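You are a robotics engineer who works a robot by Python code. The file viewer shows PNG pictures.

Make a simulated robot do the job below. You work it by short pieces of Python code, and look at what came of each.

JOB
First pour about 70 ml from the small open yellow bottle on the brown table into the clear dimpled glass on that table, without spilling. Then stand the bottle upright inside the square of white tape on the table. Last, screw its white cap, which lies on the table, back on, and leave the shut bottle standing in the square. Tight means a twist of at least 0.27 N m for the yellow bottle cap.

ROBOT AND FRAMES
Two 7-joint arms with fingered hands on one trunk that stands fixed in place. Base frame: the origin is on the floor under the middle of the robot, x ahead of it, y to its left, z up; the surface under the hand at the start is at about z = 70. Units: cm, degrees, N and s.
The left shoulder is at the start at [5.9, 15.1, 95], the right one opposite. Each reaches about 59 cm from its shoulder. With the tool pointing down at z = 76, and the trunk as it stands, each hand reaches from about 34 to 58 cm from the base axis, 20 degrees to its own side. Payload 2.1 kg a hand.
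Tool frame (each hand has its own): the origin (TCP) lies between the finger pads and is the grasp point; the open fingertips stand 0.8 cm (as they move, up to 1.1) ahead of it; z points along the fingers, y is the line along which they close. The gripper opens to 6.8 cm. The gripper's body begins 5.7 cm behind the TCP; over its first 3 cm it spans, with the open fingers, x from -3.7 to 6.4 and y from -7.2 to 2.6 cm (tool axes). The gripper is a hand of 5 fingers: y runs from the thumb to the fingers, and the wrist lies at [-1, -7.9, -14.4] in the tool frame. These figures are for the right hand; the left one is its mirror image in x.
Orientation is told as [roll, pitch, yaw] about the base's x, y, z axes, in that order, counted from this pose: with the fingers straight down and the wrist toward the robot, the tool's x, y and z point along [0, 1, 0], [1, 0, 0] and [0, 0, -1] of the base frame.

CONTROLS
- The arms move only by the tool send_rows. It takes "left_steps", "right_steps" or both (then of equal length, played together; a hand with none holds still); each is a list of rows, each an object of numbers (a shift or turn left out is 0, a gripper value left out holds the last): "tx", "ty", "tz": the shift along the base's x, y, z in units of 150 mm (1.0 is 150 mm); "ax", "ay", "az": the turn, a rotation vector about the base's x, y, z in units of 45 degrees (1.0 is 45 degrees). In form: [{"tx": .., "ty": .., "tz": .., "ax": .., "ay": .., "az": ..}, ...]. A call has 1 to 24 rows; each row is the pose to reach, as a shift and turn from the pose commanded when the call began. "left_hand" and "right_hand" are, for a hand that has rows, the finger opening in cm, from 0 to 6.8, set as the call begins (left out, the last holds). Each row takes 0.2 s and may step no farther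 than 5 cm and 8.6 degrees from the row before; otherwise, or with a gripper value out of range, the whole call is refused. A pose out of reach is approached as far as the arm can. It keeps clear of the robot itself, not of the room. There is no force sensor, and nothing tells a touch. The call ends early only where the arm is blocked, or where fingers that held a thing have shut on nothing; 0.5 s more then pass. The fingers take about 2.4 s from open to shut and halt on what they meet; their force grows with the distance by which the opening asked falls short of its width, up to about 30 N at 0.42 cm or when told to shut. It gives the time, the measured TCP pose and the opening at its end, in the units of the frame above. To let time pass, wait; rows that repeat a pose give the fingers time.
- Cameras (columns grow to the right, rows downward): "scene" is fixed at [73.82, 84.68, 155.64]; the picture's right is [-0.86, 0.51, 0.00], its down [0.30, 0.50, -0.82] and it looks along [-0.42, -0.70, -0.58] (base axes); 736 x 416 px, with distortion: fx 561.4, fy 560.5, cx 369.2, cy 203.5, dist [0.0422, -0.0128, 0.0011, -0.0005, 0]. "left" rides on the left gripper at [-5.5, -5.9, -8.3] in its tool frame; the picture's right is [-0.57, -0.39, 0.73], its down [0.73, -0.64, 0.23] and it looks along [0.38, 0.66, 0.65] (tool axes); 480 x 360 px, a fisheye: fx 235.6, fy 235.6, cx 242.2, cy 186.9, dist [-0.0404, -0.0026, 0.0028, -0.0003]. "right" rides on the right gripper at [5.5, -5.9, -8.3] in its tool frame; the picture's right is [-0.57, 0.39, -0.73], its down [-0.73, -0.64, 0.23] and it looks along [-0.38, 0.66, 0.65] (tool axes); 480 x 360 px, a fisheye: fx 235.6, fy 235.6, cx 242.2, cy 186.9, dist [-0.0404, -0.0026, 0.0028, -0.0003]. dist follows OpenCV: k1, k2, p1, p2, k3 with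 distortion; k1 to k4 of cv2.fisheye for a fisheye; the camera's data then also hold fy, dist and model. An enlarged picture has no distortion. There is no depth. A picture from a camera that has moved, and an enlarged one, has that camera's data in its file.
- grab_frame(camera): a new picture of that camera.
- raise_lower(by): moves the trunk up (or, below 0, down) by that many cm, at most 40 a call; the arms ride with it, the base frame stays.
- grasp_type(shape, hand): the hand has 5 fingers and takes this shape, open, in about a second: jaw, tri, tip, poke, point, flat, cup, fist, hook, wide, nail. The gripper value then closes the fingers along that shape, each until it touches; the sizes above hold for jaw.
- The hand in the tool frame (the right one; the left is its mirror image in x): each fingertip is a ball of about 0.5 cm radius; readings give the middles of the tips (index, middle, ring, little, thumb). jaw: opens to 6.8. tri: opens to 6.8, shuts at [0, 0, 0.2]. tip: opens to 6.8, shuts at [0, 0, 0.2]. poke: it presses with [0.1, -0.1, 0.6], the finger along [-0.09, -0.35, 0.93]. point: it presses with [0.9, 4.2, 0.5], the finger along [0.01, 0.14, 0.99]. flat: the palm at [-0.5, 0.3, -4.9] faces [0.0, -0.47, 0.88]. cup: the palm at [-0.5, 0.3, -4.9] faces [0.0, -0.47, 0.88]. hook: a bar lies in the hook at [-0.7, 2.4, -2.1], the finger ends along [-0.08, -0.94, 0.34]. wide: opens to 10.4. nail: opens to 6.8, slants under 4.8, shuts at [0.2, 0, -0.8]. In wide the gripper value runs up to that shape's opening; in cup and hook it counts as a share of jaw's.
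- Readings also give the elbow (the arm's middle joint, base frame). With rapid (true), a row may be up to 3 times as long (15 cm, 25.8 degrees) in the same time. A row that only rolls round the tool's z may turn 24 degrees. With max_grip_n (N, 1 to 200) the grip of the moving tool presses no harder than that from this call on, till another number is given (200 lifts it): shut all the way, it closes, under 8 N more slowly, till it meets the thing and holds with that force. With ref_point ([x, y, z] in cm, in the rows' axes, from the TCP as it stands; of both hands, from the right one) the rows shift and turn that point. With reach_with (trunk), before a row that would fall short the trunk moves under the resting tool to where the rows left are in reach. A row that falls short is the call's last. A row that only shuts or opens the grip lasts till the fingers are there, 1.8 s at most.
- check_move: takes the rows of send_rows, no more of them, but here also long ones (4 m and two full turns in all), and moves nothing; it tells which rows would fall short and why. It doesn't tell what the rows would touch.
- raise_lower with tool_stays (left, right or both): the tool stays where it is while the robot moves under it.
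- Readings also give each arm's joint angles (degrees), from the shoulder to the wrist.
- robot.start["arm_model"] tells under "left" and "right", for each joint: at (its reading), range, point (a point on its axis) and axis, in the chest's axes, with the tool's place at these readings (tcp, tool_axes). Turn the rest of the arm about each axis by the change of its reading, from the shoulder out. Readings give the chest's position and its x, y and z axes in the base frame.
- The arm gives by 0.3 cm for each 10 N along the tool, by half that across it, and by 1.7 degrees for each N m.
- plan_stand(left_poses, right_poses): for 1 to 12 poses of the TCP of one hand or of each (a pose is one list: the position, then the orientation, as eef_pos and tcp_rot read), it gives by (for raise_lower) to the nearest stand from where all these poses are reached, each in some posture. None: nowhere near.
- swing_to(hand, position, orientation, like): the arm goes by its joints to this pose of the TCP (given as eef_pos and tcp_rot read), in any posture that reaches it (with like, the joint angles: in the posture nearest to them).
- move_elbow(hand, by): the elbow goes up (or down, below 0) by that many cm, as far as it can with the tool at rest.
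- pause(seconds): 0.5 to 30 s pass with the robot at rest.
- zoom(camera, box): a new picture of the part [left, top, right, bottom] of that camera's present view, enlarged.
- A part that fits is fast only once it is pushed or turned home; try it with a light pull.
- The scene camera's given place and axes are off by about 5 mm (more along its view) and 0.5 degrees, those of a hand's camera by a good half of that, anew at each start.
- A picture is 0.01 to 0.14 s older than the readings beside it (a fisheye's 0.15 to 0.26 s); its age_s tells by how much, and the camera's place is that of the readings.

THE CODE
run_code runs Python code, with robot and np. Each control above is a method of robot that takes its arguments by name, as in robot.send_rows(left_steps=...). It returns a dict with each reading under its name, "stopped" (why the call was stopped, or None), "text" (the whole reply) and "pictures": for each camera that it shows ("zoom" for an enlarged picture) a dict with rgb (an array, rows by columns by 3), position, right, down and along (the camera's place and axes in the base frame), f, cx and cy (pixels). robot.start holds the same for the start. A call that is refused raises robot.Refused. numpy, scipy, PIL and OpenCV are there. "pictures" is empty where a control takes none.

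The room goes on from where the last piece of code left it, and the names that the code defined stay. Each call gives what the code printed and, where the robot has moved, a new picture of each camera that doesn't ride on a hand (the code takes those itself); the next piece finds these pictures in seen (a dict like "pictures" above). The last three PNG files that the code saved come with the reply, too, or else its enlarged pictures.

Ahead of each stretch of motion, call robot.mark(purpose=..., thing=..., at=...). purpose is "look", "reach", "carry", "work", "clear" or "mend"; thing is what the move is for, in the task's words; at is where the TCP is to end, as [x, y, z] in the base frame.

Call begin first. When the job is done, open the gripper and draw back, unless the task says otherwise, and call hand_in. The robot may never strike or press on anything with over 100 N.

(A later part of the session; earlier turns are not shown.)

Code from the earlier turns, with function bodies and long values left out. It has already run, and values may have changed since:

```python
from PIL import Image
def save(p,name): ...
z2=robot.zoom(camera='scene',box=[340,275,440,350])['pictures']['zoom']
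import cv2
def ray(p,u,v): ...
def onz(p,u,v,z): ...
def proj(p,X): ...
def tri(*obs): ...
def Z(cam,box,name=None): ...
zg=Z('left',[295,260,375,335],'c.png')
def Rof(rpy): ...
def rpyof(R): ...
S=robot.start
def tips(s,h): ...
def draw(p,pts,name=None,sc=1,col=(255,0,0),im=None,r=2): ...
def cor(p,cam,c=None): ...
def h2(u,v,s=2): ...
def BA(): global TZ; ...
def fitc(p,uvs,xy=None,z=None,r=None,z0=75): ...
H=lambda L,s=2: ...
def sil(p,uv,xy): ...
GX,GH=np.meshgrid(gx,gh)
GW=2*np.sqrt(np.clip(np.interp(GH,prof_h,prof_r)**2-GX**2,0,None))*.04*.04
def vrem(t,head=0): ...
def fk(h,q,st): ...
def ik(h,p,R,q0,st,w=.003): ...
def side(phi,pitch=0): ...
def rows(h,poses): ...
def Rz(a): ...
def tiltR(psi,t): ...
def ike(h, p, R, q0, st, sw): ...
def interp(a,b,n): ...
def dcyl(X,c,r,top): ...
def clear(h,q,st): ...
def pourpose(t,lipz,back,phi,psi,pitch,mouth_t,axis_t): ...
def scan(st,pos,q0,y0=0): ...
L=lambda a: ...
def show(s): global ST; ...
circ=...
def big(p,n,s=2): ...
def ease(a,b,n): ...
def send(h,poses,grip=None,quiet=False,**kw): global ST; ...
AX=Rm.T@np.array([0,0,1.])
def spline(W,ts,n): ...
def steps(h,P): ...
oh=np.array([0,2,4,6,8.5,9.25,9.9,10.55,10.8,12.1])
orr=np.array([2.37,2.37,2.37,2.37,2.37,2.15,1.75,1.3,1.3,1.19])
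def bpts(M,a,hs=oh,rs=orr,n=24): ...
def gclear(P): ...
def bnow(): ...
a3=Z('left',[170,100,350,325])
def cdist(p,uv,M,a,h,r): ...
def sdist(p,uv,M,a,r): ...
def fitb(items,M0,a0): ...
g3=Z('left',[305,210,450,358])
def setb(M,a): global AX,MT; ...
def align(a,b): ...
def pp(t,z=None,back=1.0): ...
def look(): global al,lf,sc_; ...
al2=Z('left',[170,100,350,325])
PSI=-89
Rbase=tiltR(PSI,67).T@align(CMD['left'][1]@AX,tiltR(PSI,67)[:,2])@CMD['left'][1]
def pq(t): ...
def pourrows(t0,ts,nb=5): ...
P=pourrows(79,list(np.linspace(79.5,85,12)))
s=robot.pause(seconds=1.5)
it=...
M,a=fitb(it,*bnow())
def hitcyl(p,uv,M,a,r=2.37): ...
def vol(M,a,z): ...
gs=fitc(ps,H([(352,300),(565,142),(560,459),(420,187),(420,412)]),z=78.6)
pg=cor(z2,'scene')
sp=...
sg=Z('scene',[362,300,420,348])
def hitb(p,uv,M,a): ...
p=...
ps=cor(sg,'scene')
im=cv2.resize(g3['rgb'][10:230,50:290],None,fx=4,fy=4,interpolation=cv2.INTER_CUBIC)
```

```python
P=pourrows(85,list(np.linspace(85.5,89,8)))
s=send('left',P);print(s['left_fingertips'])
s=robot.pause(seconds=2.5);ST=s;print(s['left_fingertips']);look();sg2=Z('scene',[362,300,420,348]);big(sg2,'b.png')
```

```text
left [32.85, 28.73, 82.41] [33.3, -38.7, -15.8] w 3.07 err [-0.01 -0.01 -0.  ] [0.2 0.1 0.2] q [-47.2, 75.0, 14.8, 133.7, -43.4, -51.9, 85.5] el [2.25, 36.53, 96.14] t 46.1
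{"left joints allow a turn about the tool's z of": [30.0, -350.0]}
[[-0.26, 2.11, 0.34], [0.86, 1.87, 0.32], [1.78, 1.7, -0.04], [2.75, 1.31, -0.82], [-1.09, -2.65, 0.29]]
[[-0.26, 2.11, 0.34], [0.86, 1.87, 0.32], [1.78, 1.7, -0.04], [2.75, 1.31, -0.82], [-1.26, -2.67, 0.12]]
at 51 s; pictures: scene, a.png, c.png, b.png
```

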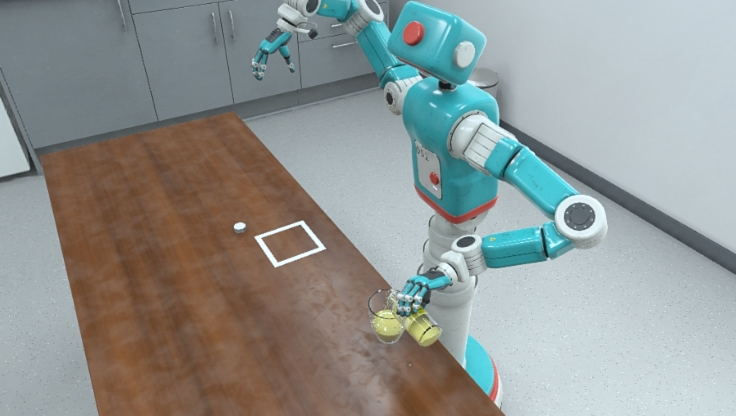

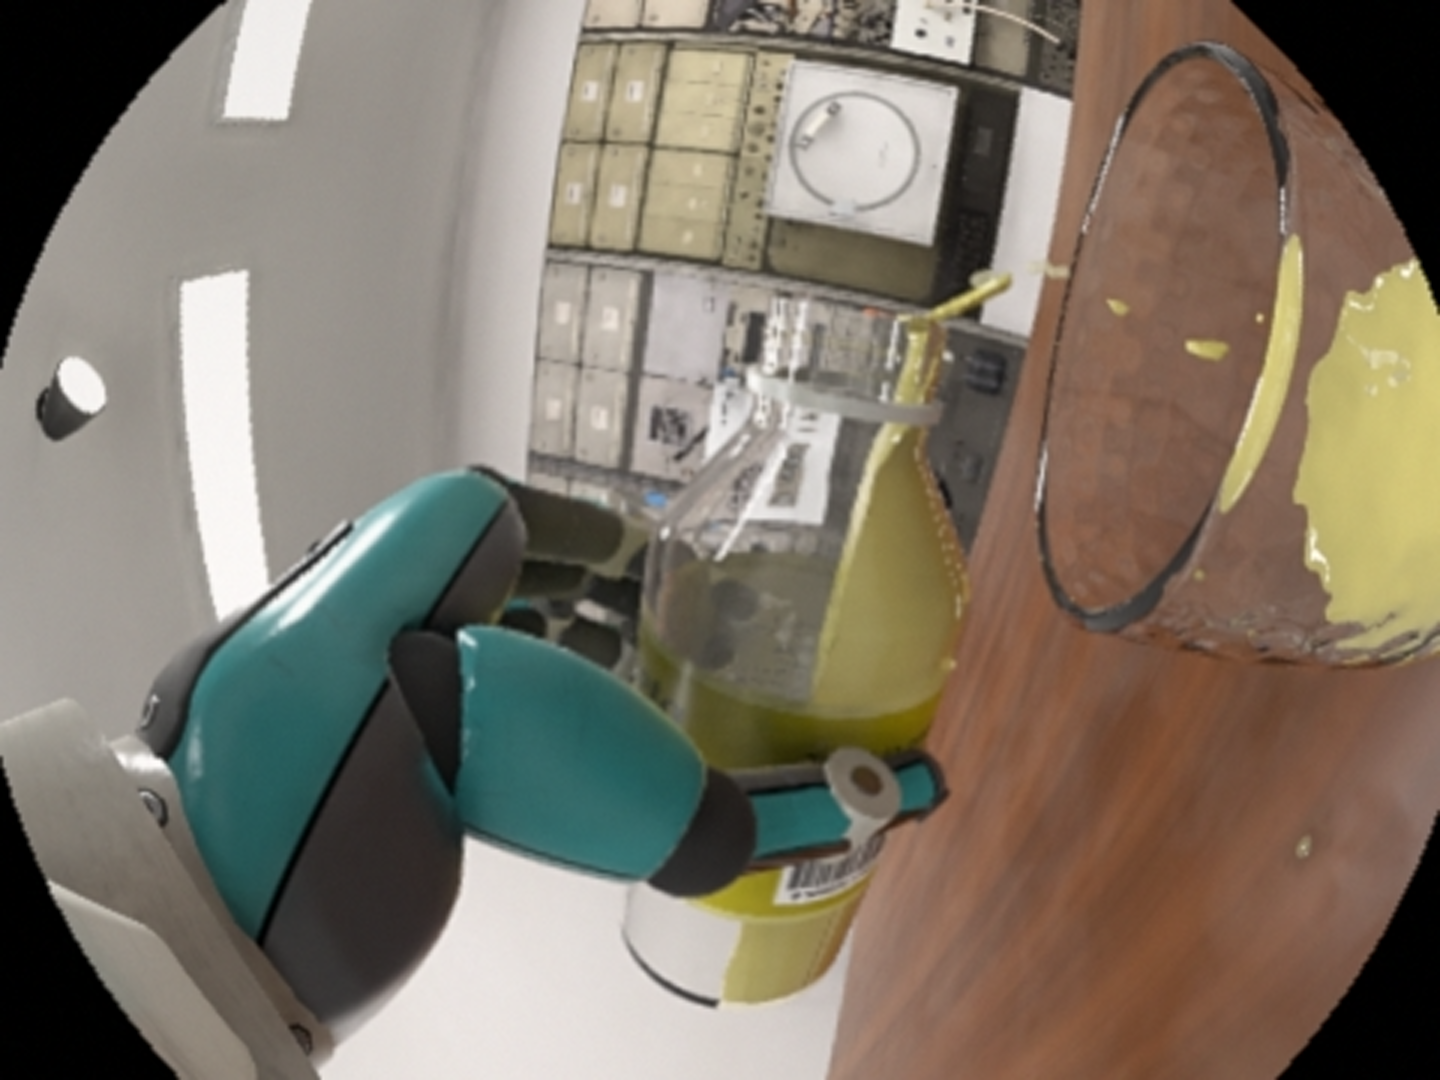

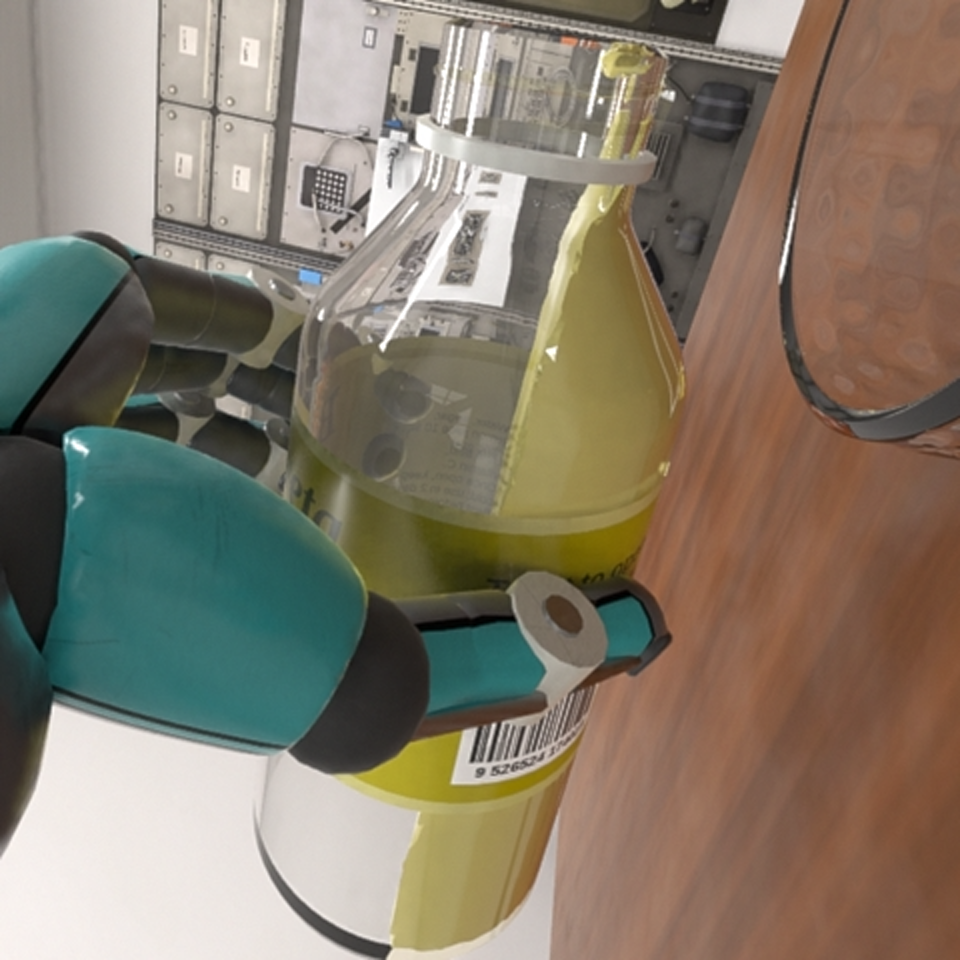

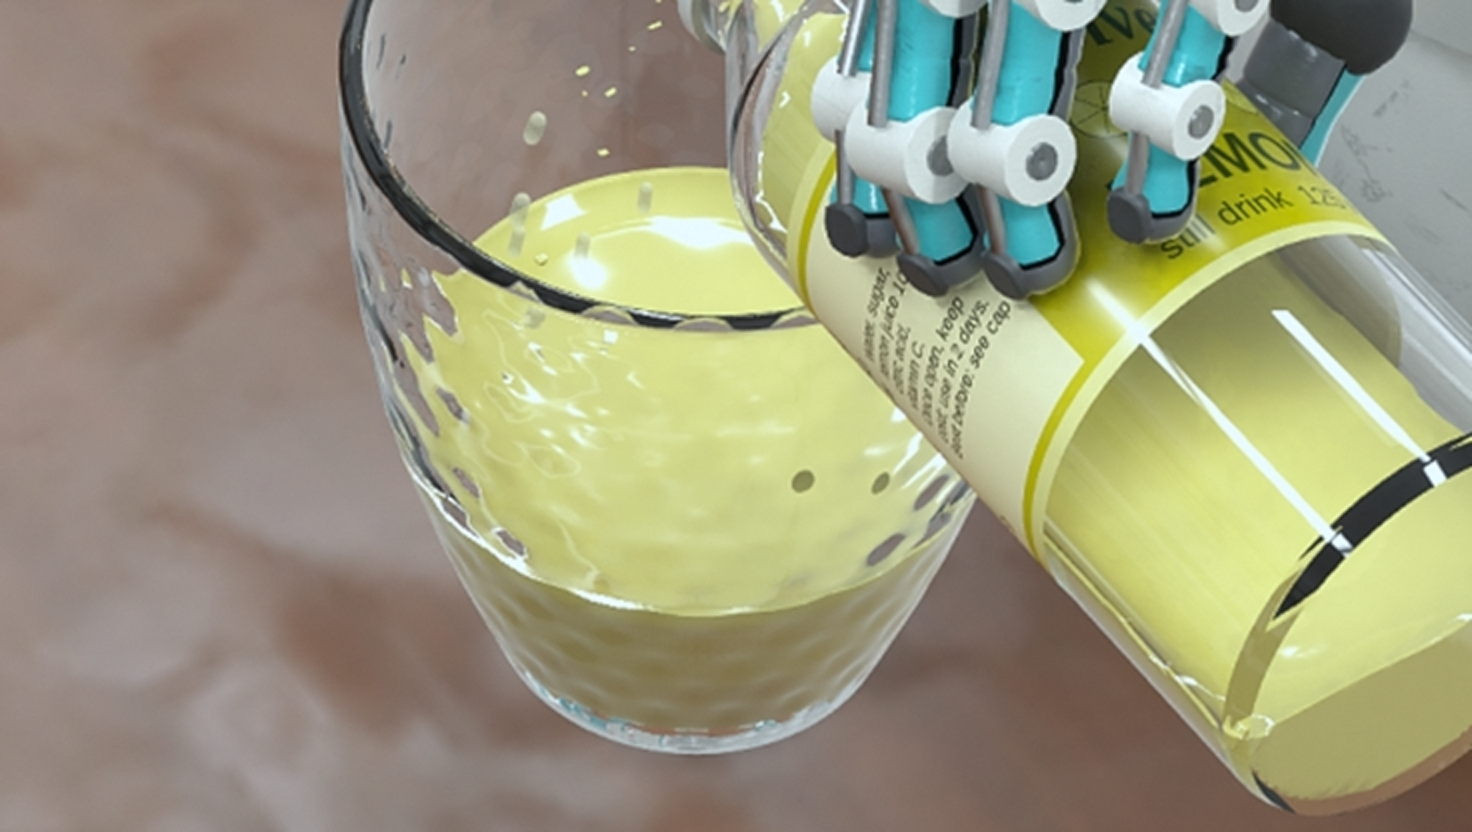

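```python
p=cor(al,'left')
it=[(p,H([(444,25),(460,17),(565,26),(668,55),(637,55),(547,39)]),12.1,1.19),(p,H([(418,141),(470,165),(540,179),(600,185),(640,183),(654,175)]),10.83,1.32),(p,H([(262,850),(297,910),(360,952),(500,930)]),.1,2.36),(p,H([(549,830),(640,565),(292,420),(257,785)]),None,2.37)]
M,a=fitb(it,*bnow())
for uv in H([(520,430),(503,500),(418,820),(402,880),(391,940)]):
    X,h=hitcyl(p,uv,M,a);print(X.round(2),round(h,1),vol(M,a,X[2]).round(1))
print('model',vrem(np.degrees(np.arccos(a[2]))))
ps=cor(sg2,'scene')
print('front',fitc(ps,H([(480,545),(540,584),(620,608),(710,616),(820,600),(885,572)]),xy=gs[0],r=3.5,z0=72.5))
print('back',fitc(ps,H([(480,238),(545,196),(610,173),(700,166)]),xy=gs[0],r=3.27,z0=72.5))
look();sg3=Z('scene',[362,300,420,348]);big(sg3,'b.png')
```

```text
M [32.69 22.52 82.33] a [ 0.03  -0.999  0.024] tilt 88.7 psi -88.3 rms 0.029
[30.27 25.87 81.73] 8.7 51.1
[30.24 26.68 81.72] 7.9 50.6
[30.07 31.53 81.74] 3.0 51.5
[30.03 32.71 81.75] 1.8 51.7
[30.   34.   81.69] 0.5 49.2
model 35.400376553495356
front (array([32.36, 21.28]), np.float64(73.63), 3.5, np.float64(0.039))
back (array([32.36, 21.28]), np.float64(73.58), 3.27, np.float64(0.023))
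at 52 s; pictures: a.png, c.png, b.png
```

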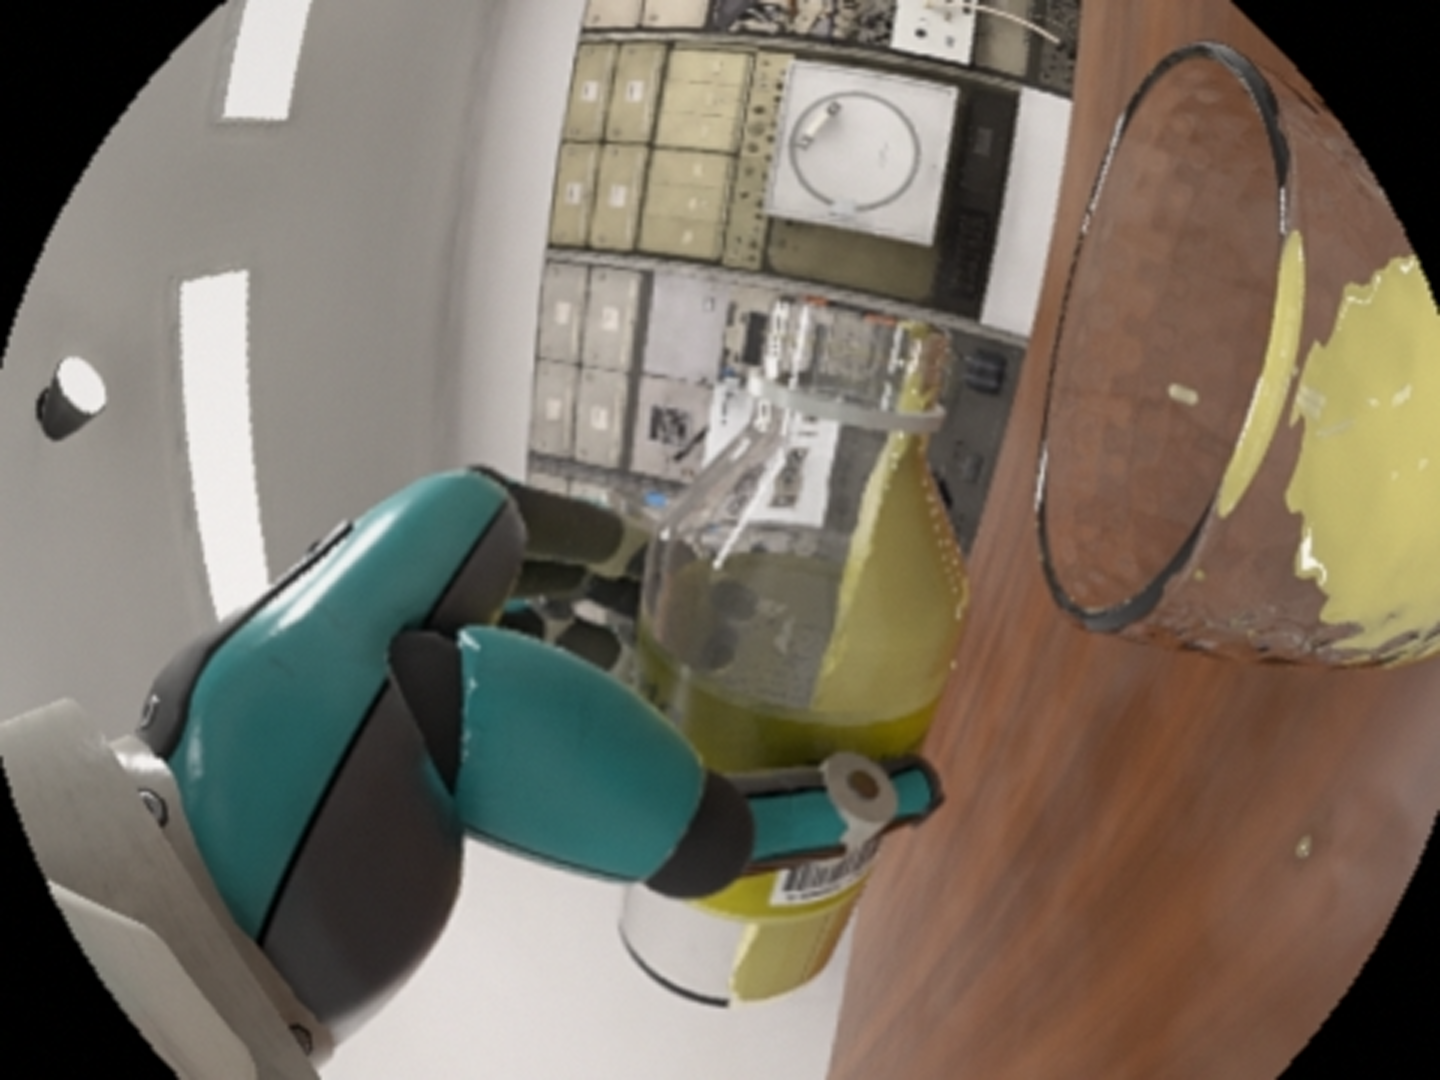

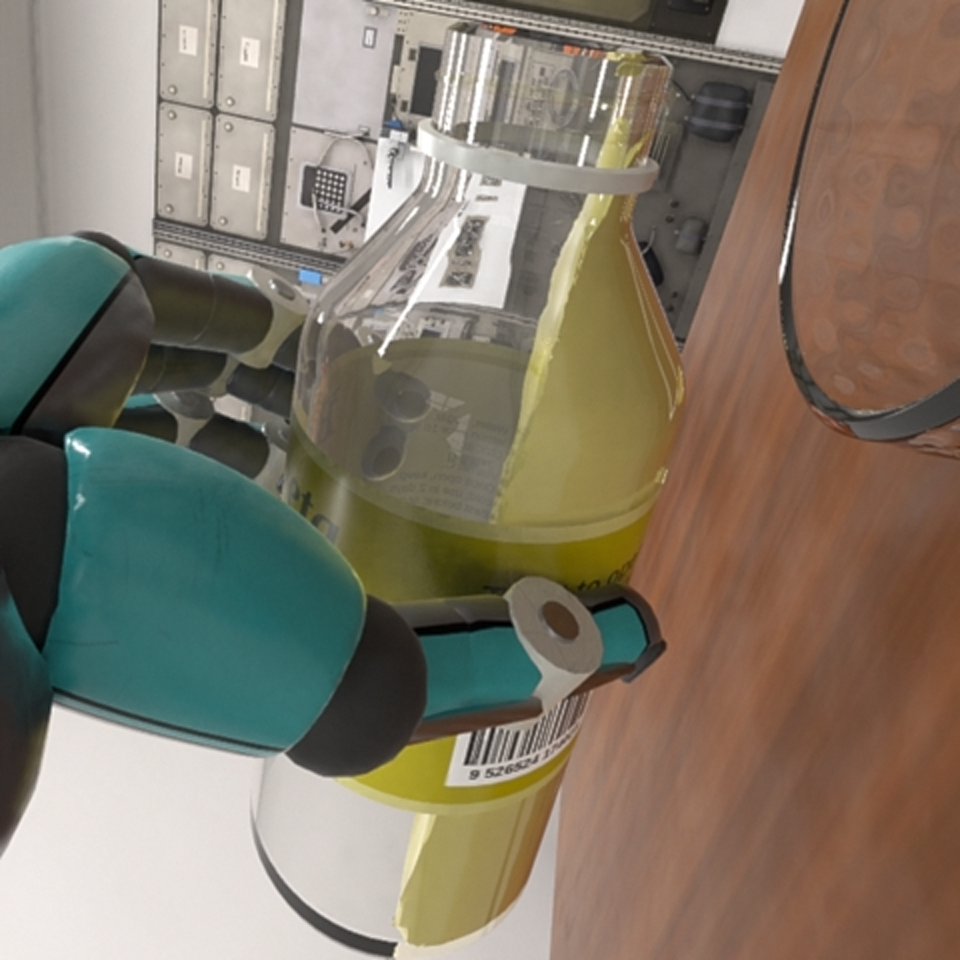

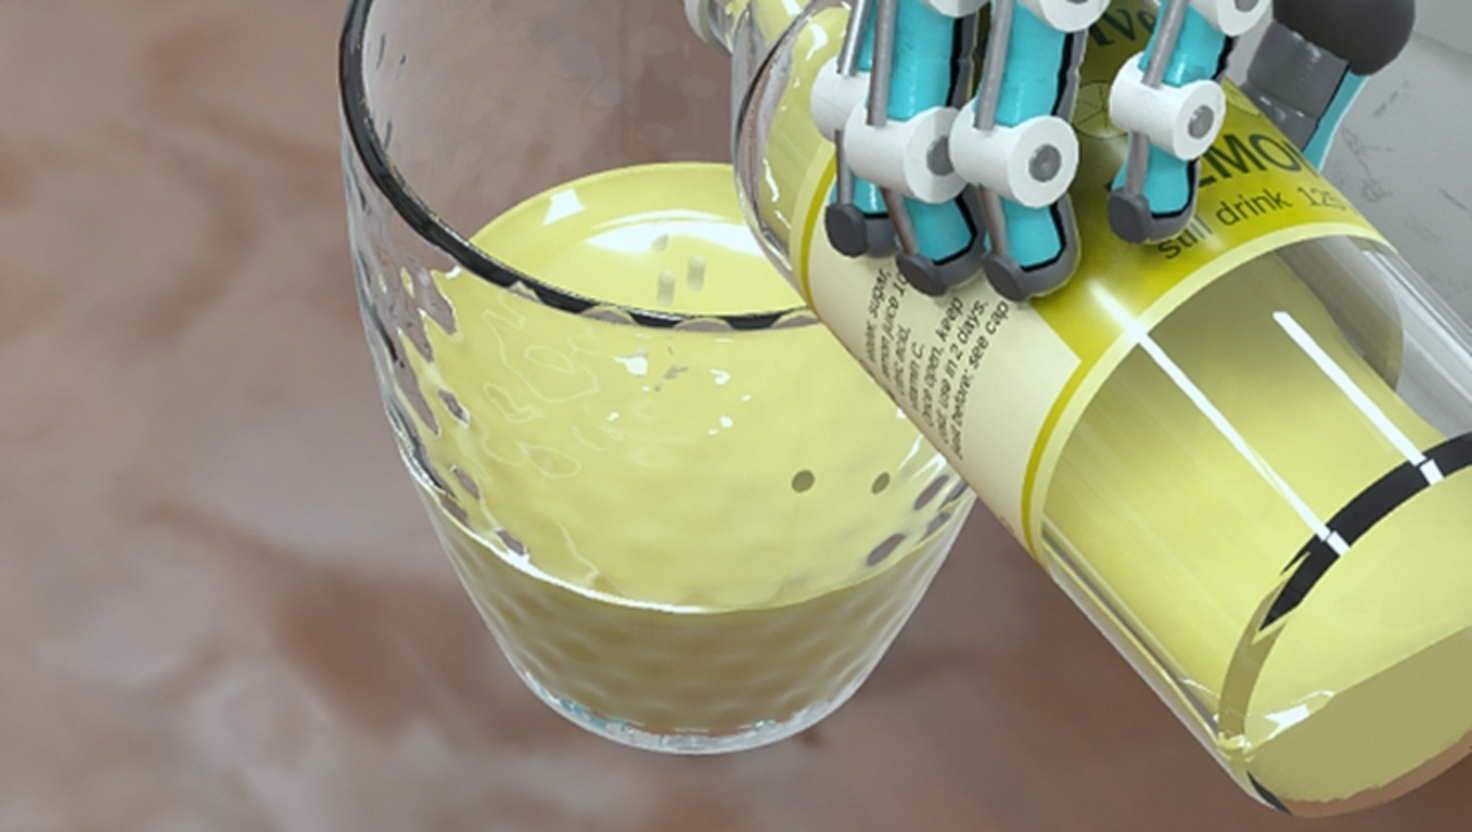

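```python
def upright(phi):
    R=align(side(phi,15)@AX,np.array([0,0,1.]))@side(phi,15);return R
P=[pq(t) for t in(87,83,78,72,66,60,54,48)]
R48=P[-1][1];Ru=tiltR(PSI,0)@Rbase
print(rpyof(Ru),Ru[:,2])
P+=[(P[-1][0]+np.array(d),tiltR(PSI,t)@Rbase) for d,t in[((.2,0,.7),41),((.6,0,1.6),34),((1.2,-.2,2.6),27),((2,-.6,3.6),20),((2.9,-1.2,4.4),13),((3.8,-2,5),7),((4.5,-2.8,5.3),2.5),((4.8,-3.2,5.4),0)]]
print(gclear(P),steps('left',P).max(0));ck=robot.check_move(left_steps=rows('left',P))['text'];print(ck)
if ck.startswith('every') and gclear(P).min()>.8:
    robot.mark(purpose='carry',thing='yellow bottle to the square of white tape',at=[37,-14.5,76.2])
    s=send('left',P);print(s['left_fingertips'])
    al=Z('left',[170,100,350,335]);big(al,'a.png')
    u,v=proj(cor(S['pictures']['scene'],'scene'),s['left_eef_pos'])[0]
    su=Z('scene',[u-50,v-40,u+50,v+40]);draw(cor(su,'scene'),bpts(*bnow(),[0,12.1],[2.37,1.19]),'b.png',2)
```

```text
[-66.935 -13.711  40.901] [ 0.673 -0.635 -0.381]
[[1.2 1.2 1.3 1.6 2.  2.1 2.1 2.2 2.4 2.7 2.7 2.2 2.3 2.9 3.4 3.6]
 [2.9 2.7 2.6 2.3 1.9 1.5 1.4 1.5 2.5 3.1 3.8 3.7 3.8 4.3 4.7 4.8]] [1.345 7.   ]
every row is in reach
left fingertips at the last pose, as now bent (base frame): [[39.4, 26.0, 88.6], [39.2, 26.3, 87.7], [38.8, 26.8, 86.8], [37.8, 27.5, 86.1], [35.9, 22.6, 88.3]]
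left [37.7, 24.82, 87.89] [-66.6, -13.5, 40.8] w 3.07 err [ 0.03 -0.07 -0.14] [ 0.1  0.4 -0. ] q [-26.4, 66.6, 18.7, 124.1, -4.4, -18.0, 135.4] el [2.43, 35.62, 92.77] t 55.8
{"left joints allow a turn about the tool's z of": [360.0, -170.0]}
[[-0.26, 2.11, 0.34], [0.86, 1.87, 0.32], [1.78, 1.7, -0.04], [2.75, 1.31, -0.82], [-1.11, -2.7, 0.18]]
at 56 s; pictures: scene, a.png, b.png
```

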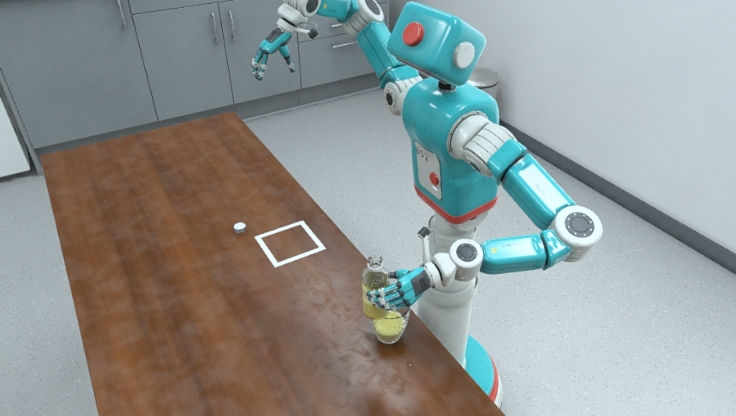

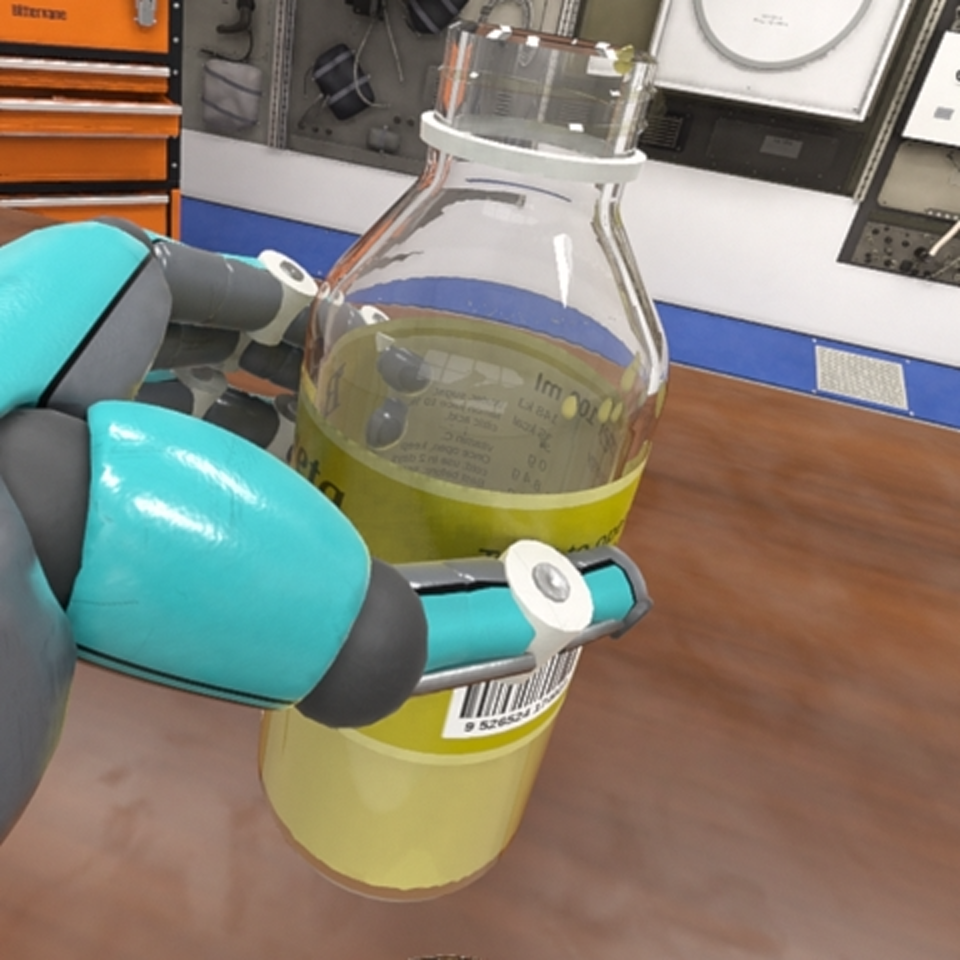

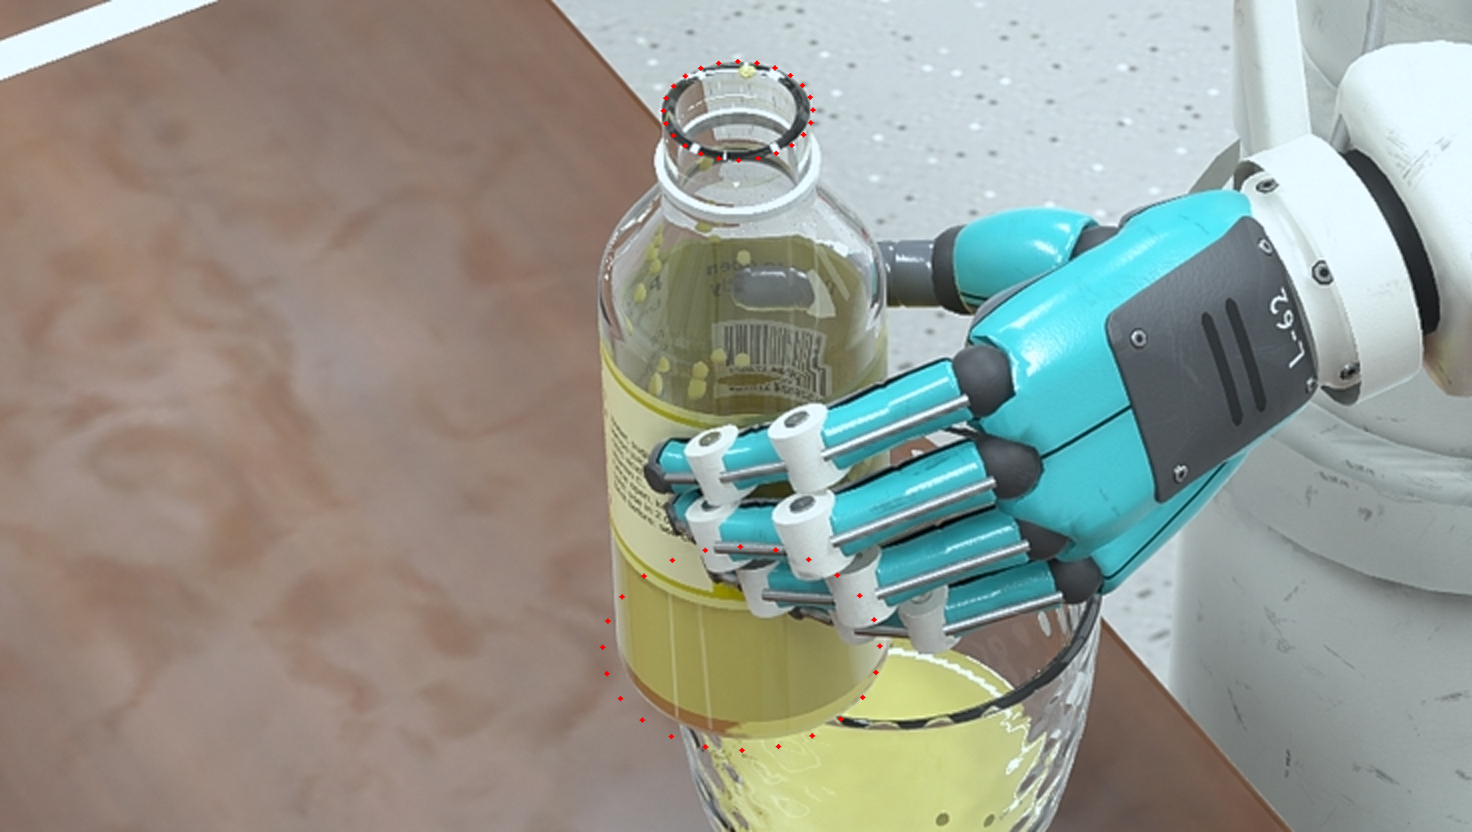

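```python
s1=Z('scene',[358,272,394,297]);big(s1,'a.png')
s2=Z('scene',[358,296,394,321]);big(s2,'b.png')
l4=Z('left',[205,270,300,340]);big(l4,'c.png')
```

```text
at 56 s; pictures: a.png, b.png, c.png
```

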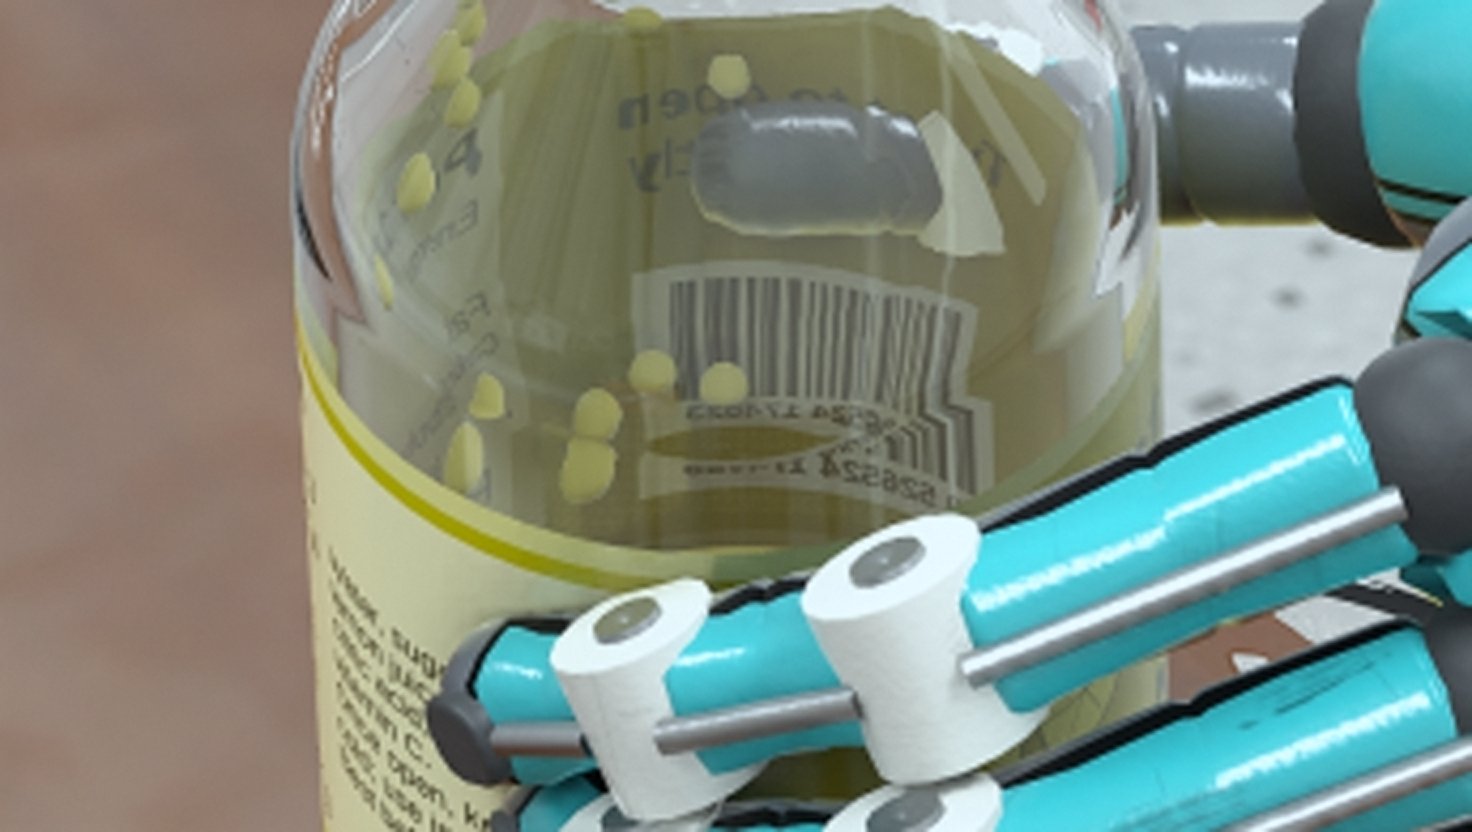

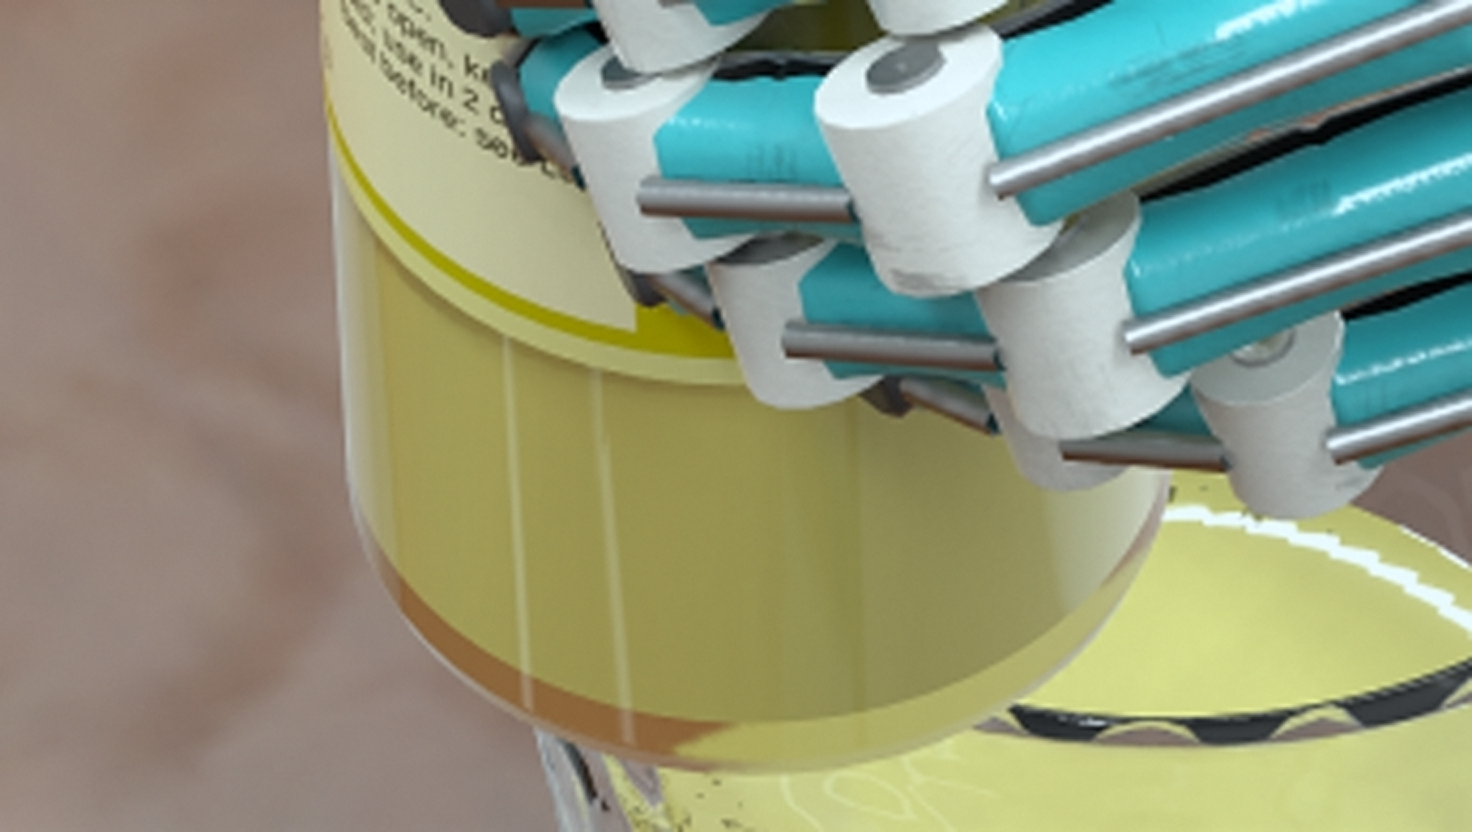

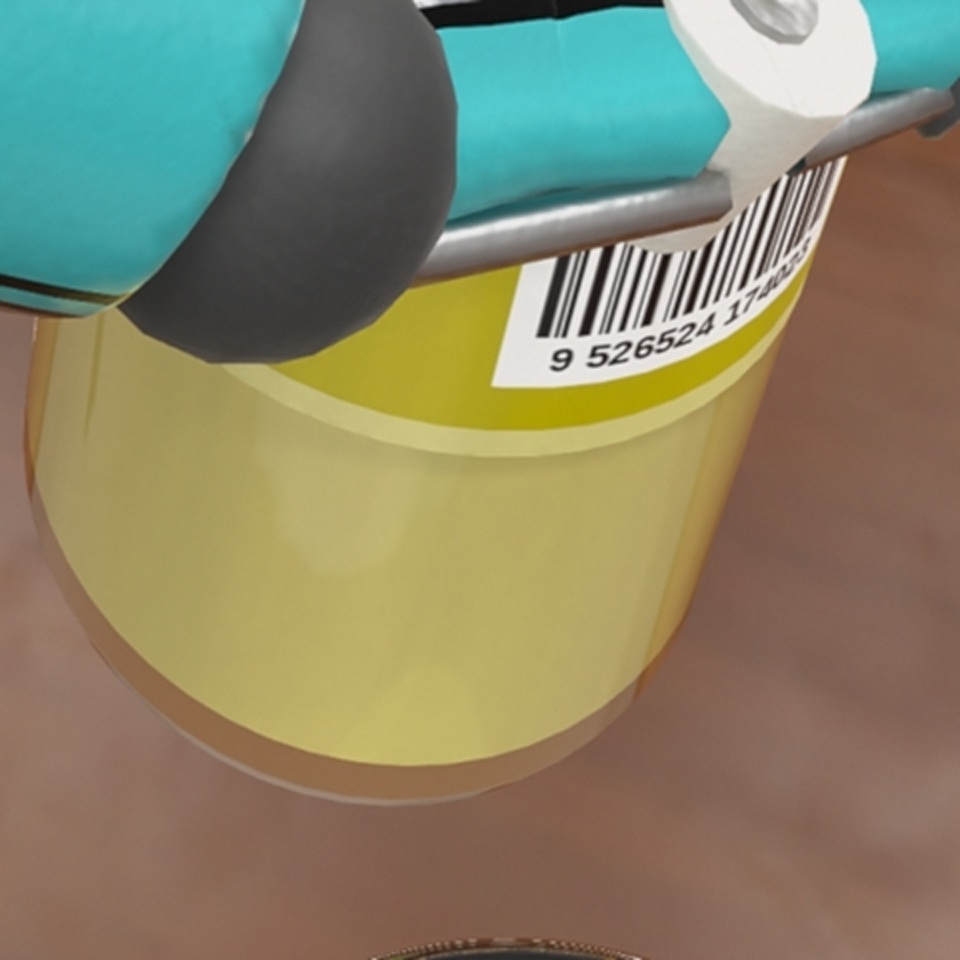

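```python
c=s1['rgb'][190:300,250:500].astype(float);c=np.clip((c-50)*3,0,255).astype(np.uint8)
Image.fromarray(cv2.resize(c,None,fx=5,fy=5,interpolation=cv2.INTER_CUBIC)).save('a.png')
sg4=Z('scene',[362,300,420,348]);draw(cor(sg4,'scene'),circ(gs[0],3.27,73.6,36),'b.png',2)
p=cor(al,'left');ps=cor(su,'scene')
it=[(p,H([(447,28),(465,19),(657,58),(625,58),(540,45)]),12.1,1.19),(p,H([(421,136),(470,162),(540,177),(595,183),(630,181),(641,174)]),10.83,1.32),(p,H([(268,805),(300,858),(360,893),(420,899),(475,882)]),.1,2.36),(p,H([(533,785),(630,525),(297,410),(262,730)]),None,2.37)]
its=[(ps,H([(663,112),(811,110),(738,63),(738,160)]),12.1,1.19),(cor(s2,'scene'),H([(380,590),(480,700),(620,760),(760,774),(920,742),(1060,665)]),.1,2.36),(cor(s2,'scene'),H([(334,230),(345,450)]),None,2.37),(cor(s1,'scene'),H([(300,380),(1163,280)]),None,2.37)]
fitb(its,*bnow());Ml,al_=fitb(it,*bnow());M,a=fitb(it+its,*bnow())
print([round(hitcyl(cor(l4,'left'),uv,Ml,al_)[1],2) for uv in H([(520,387),(510,430),(505,456),(420,765),(410,803)])], hitcyl(p,h2(530,495),Ml,al_)[1])
```

```text
M [37.08 23.8  93.48] a [ 0.025 -0.01   1.   ] tilt 1.5 psi -21.9 rms 0.015
M [37.37 24.48 94.  ] a [ 0.011 -0.01   1.   ] tilt 0.8 psi -44.1 rms 0.026
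M [37.38 24.43 94.06] a [ 0.017 -0.009  1.   ] tilt 1.1 psi -27.4 rms 0.078
[np.float64(3.79), np.float64(3.46), np.float64(3.26), np.float64(0.54), np.float64(0.17)] 7.644418437136769
at 56 s; pictures: a.png, b.png
```

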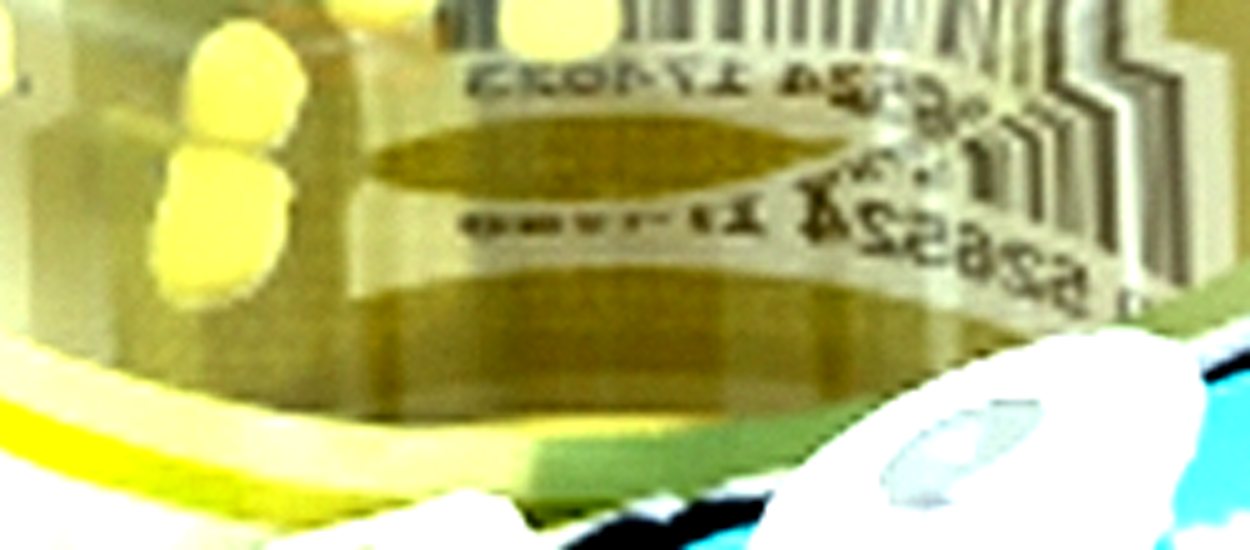

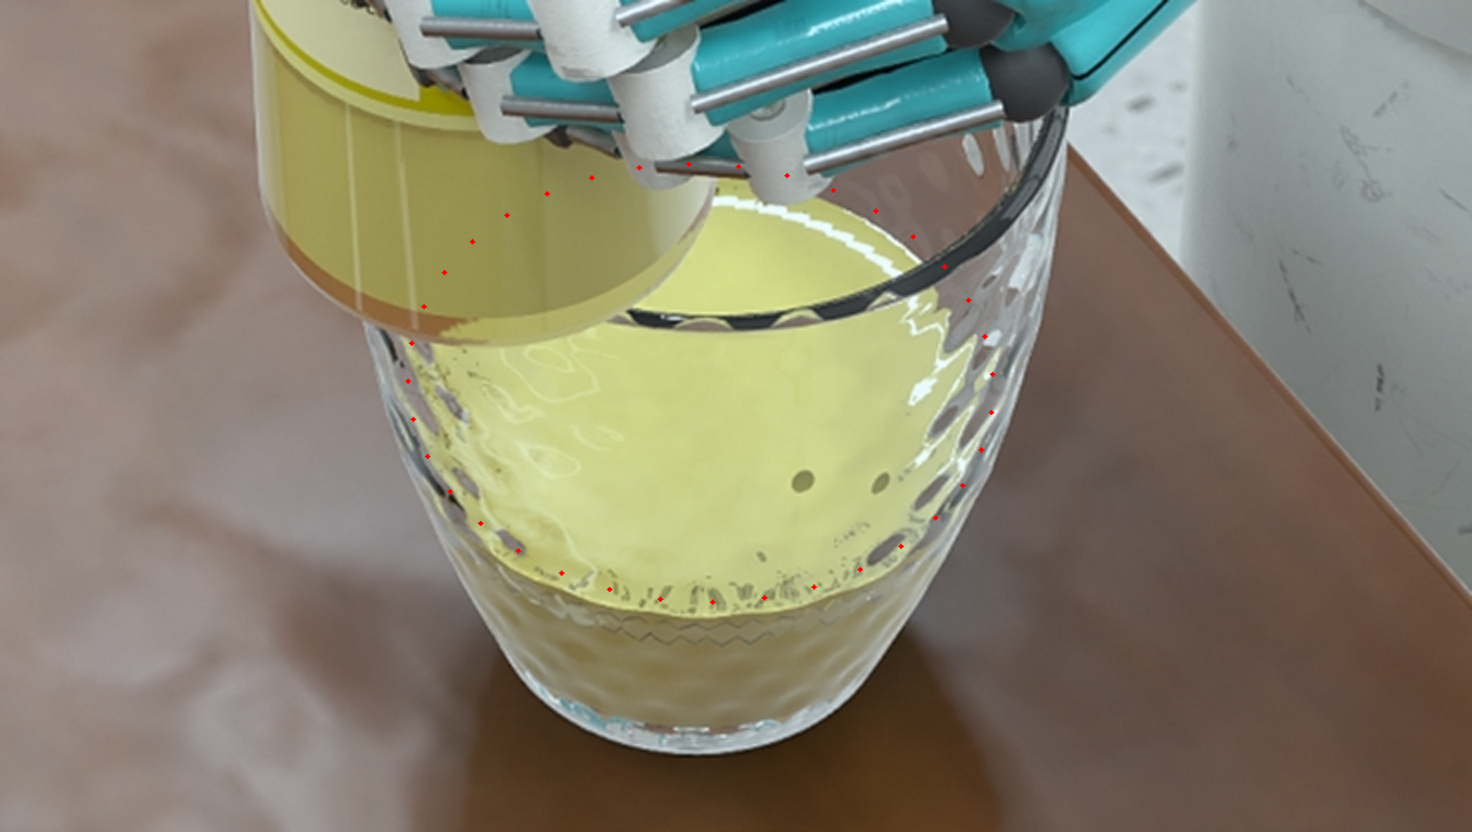

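```python
def edge(p):
    c=p['rgb'][50:140,335:352].astype(float);y=np.median(c[...,1]-c[...,2],axis=1);i=np.argmax(y>35);return 50+i-1+(35-y[i-1])/(y[i]-y[i-1])
print([round(edge(x),1) for x in(sg,sg2,sg3)])
Pup=list(P)
Pd=Pup[-2:1:-1]+[pq(t) for t in(81.5,84,85.8,87,88,88.7,89.3,89.8,90.2)]
print(len(Pd),steps('left',Pd).max(0),gclear(Pd).min(1))
robot.mark(purpose='work',thing='pour the last few ml from the yellow bottle into the glass',at=L(pq(90)[0]))
s=send('left',Pd);print(s['left_fingertips'])
e0=edge(sg3)
for i in range(5):
    sg5=Z('scene',[362,300,420,348]);e=edge(sg5);print(ST['clock'],round(e,1),'added',round((e0-e)/1.25,1))
    if (e0-e)/1.25>4.8 or i==4:break
    ST=robot.pause(seconds=.7)
big(sg5,'a.png')
lf=robot.grab_frame(camera='left')['pictures']['left'];big(lf,'b.png',3)
if (e0-e)/1.25>4.0:
    robot.mark(purpose='carry',thing='yellow bottle to the square of white tape',at=[37,-14.5,76.2])
    s=send('left',Pup)
```

```text
[np.float64(111.9), np.float64(82.6), np.float64(80.3)]
22 [1.345 7.   ] [1.2 1.4]
left [32.82, 28.7, 82.34] [34.3, -38.7, -16.4] w 3.07 err [-0.04 -0.01 -0.13] [-0.2 -0.2  0.3] q [-47.5, 75.0, 14.5, 134.0, -44.1, -52.7, 85.0] el [2.25, 36.46, 96.19] t 60.9
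{"left joints allow a turn about the tool's z of": [30.0, -350.0]}
[[-0.26, 2.11, 0.34], [0.86, 1.87, 0.32], [1.78, 1.7, -0.04], [2.75, 1.31, -0.82], [-1.18, -2.68, 0.28]]
60.9 86.8 added -5.2
61.8 77.3 added 2.4
62.6 76.7 added 2.9
63.4 76.1 added 3.4
64.2 75.6 added 3.7
at 65 s; pictures: scene, a.png, b.png
```

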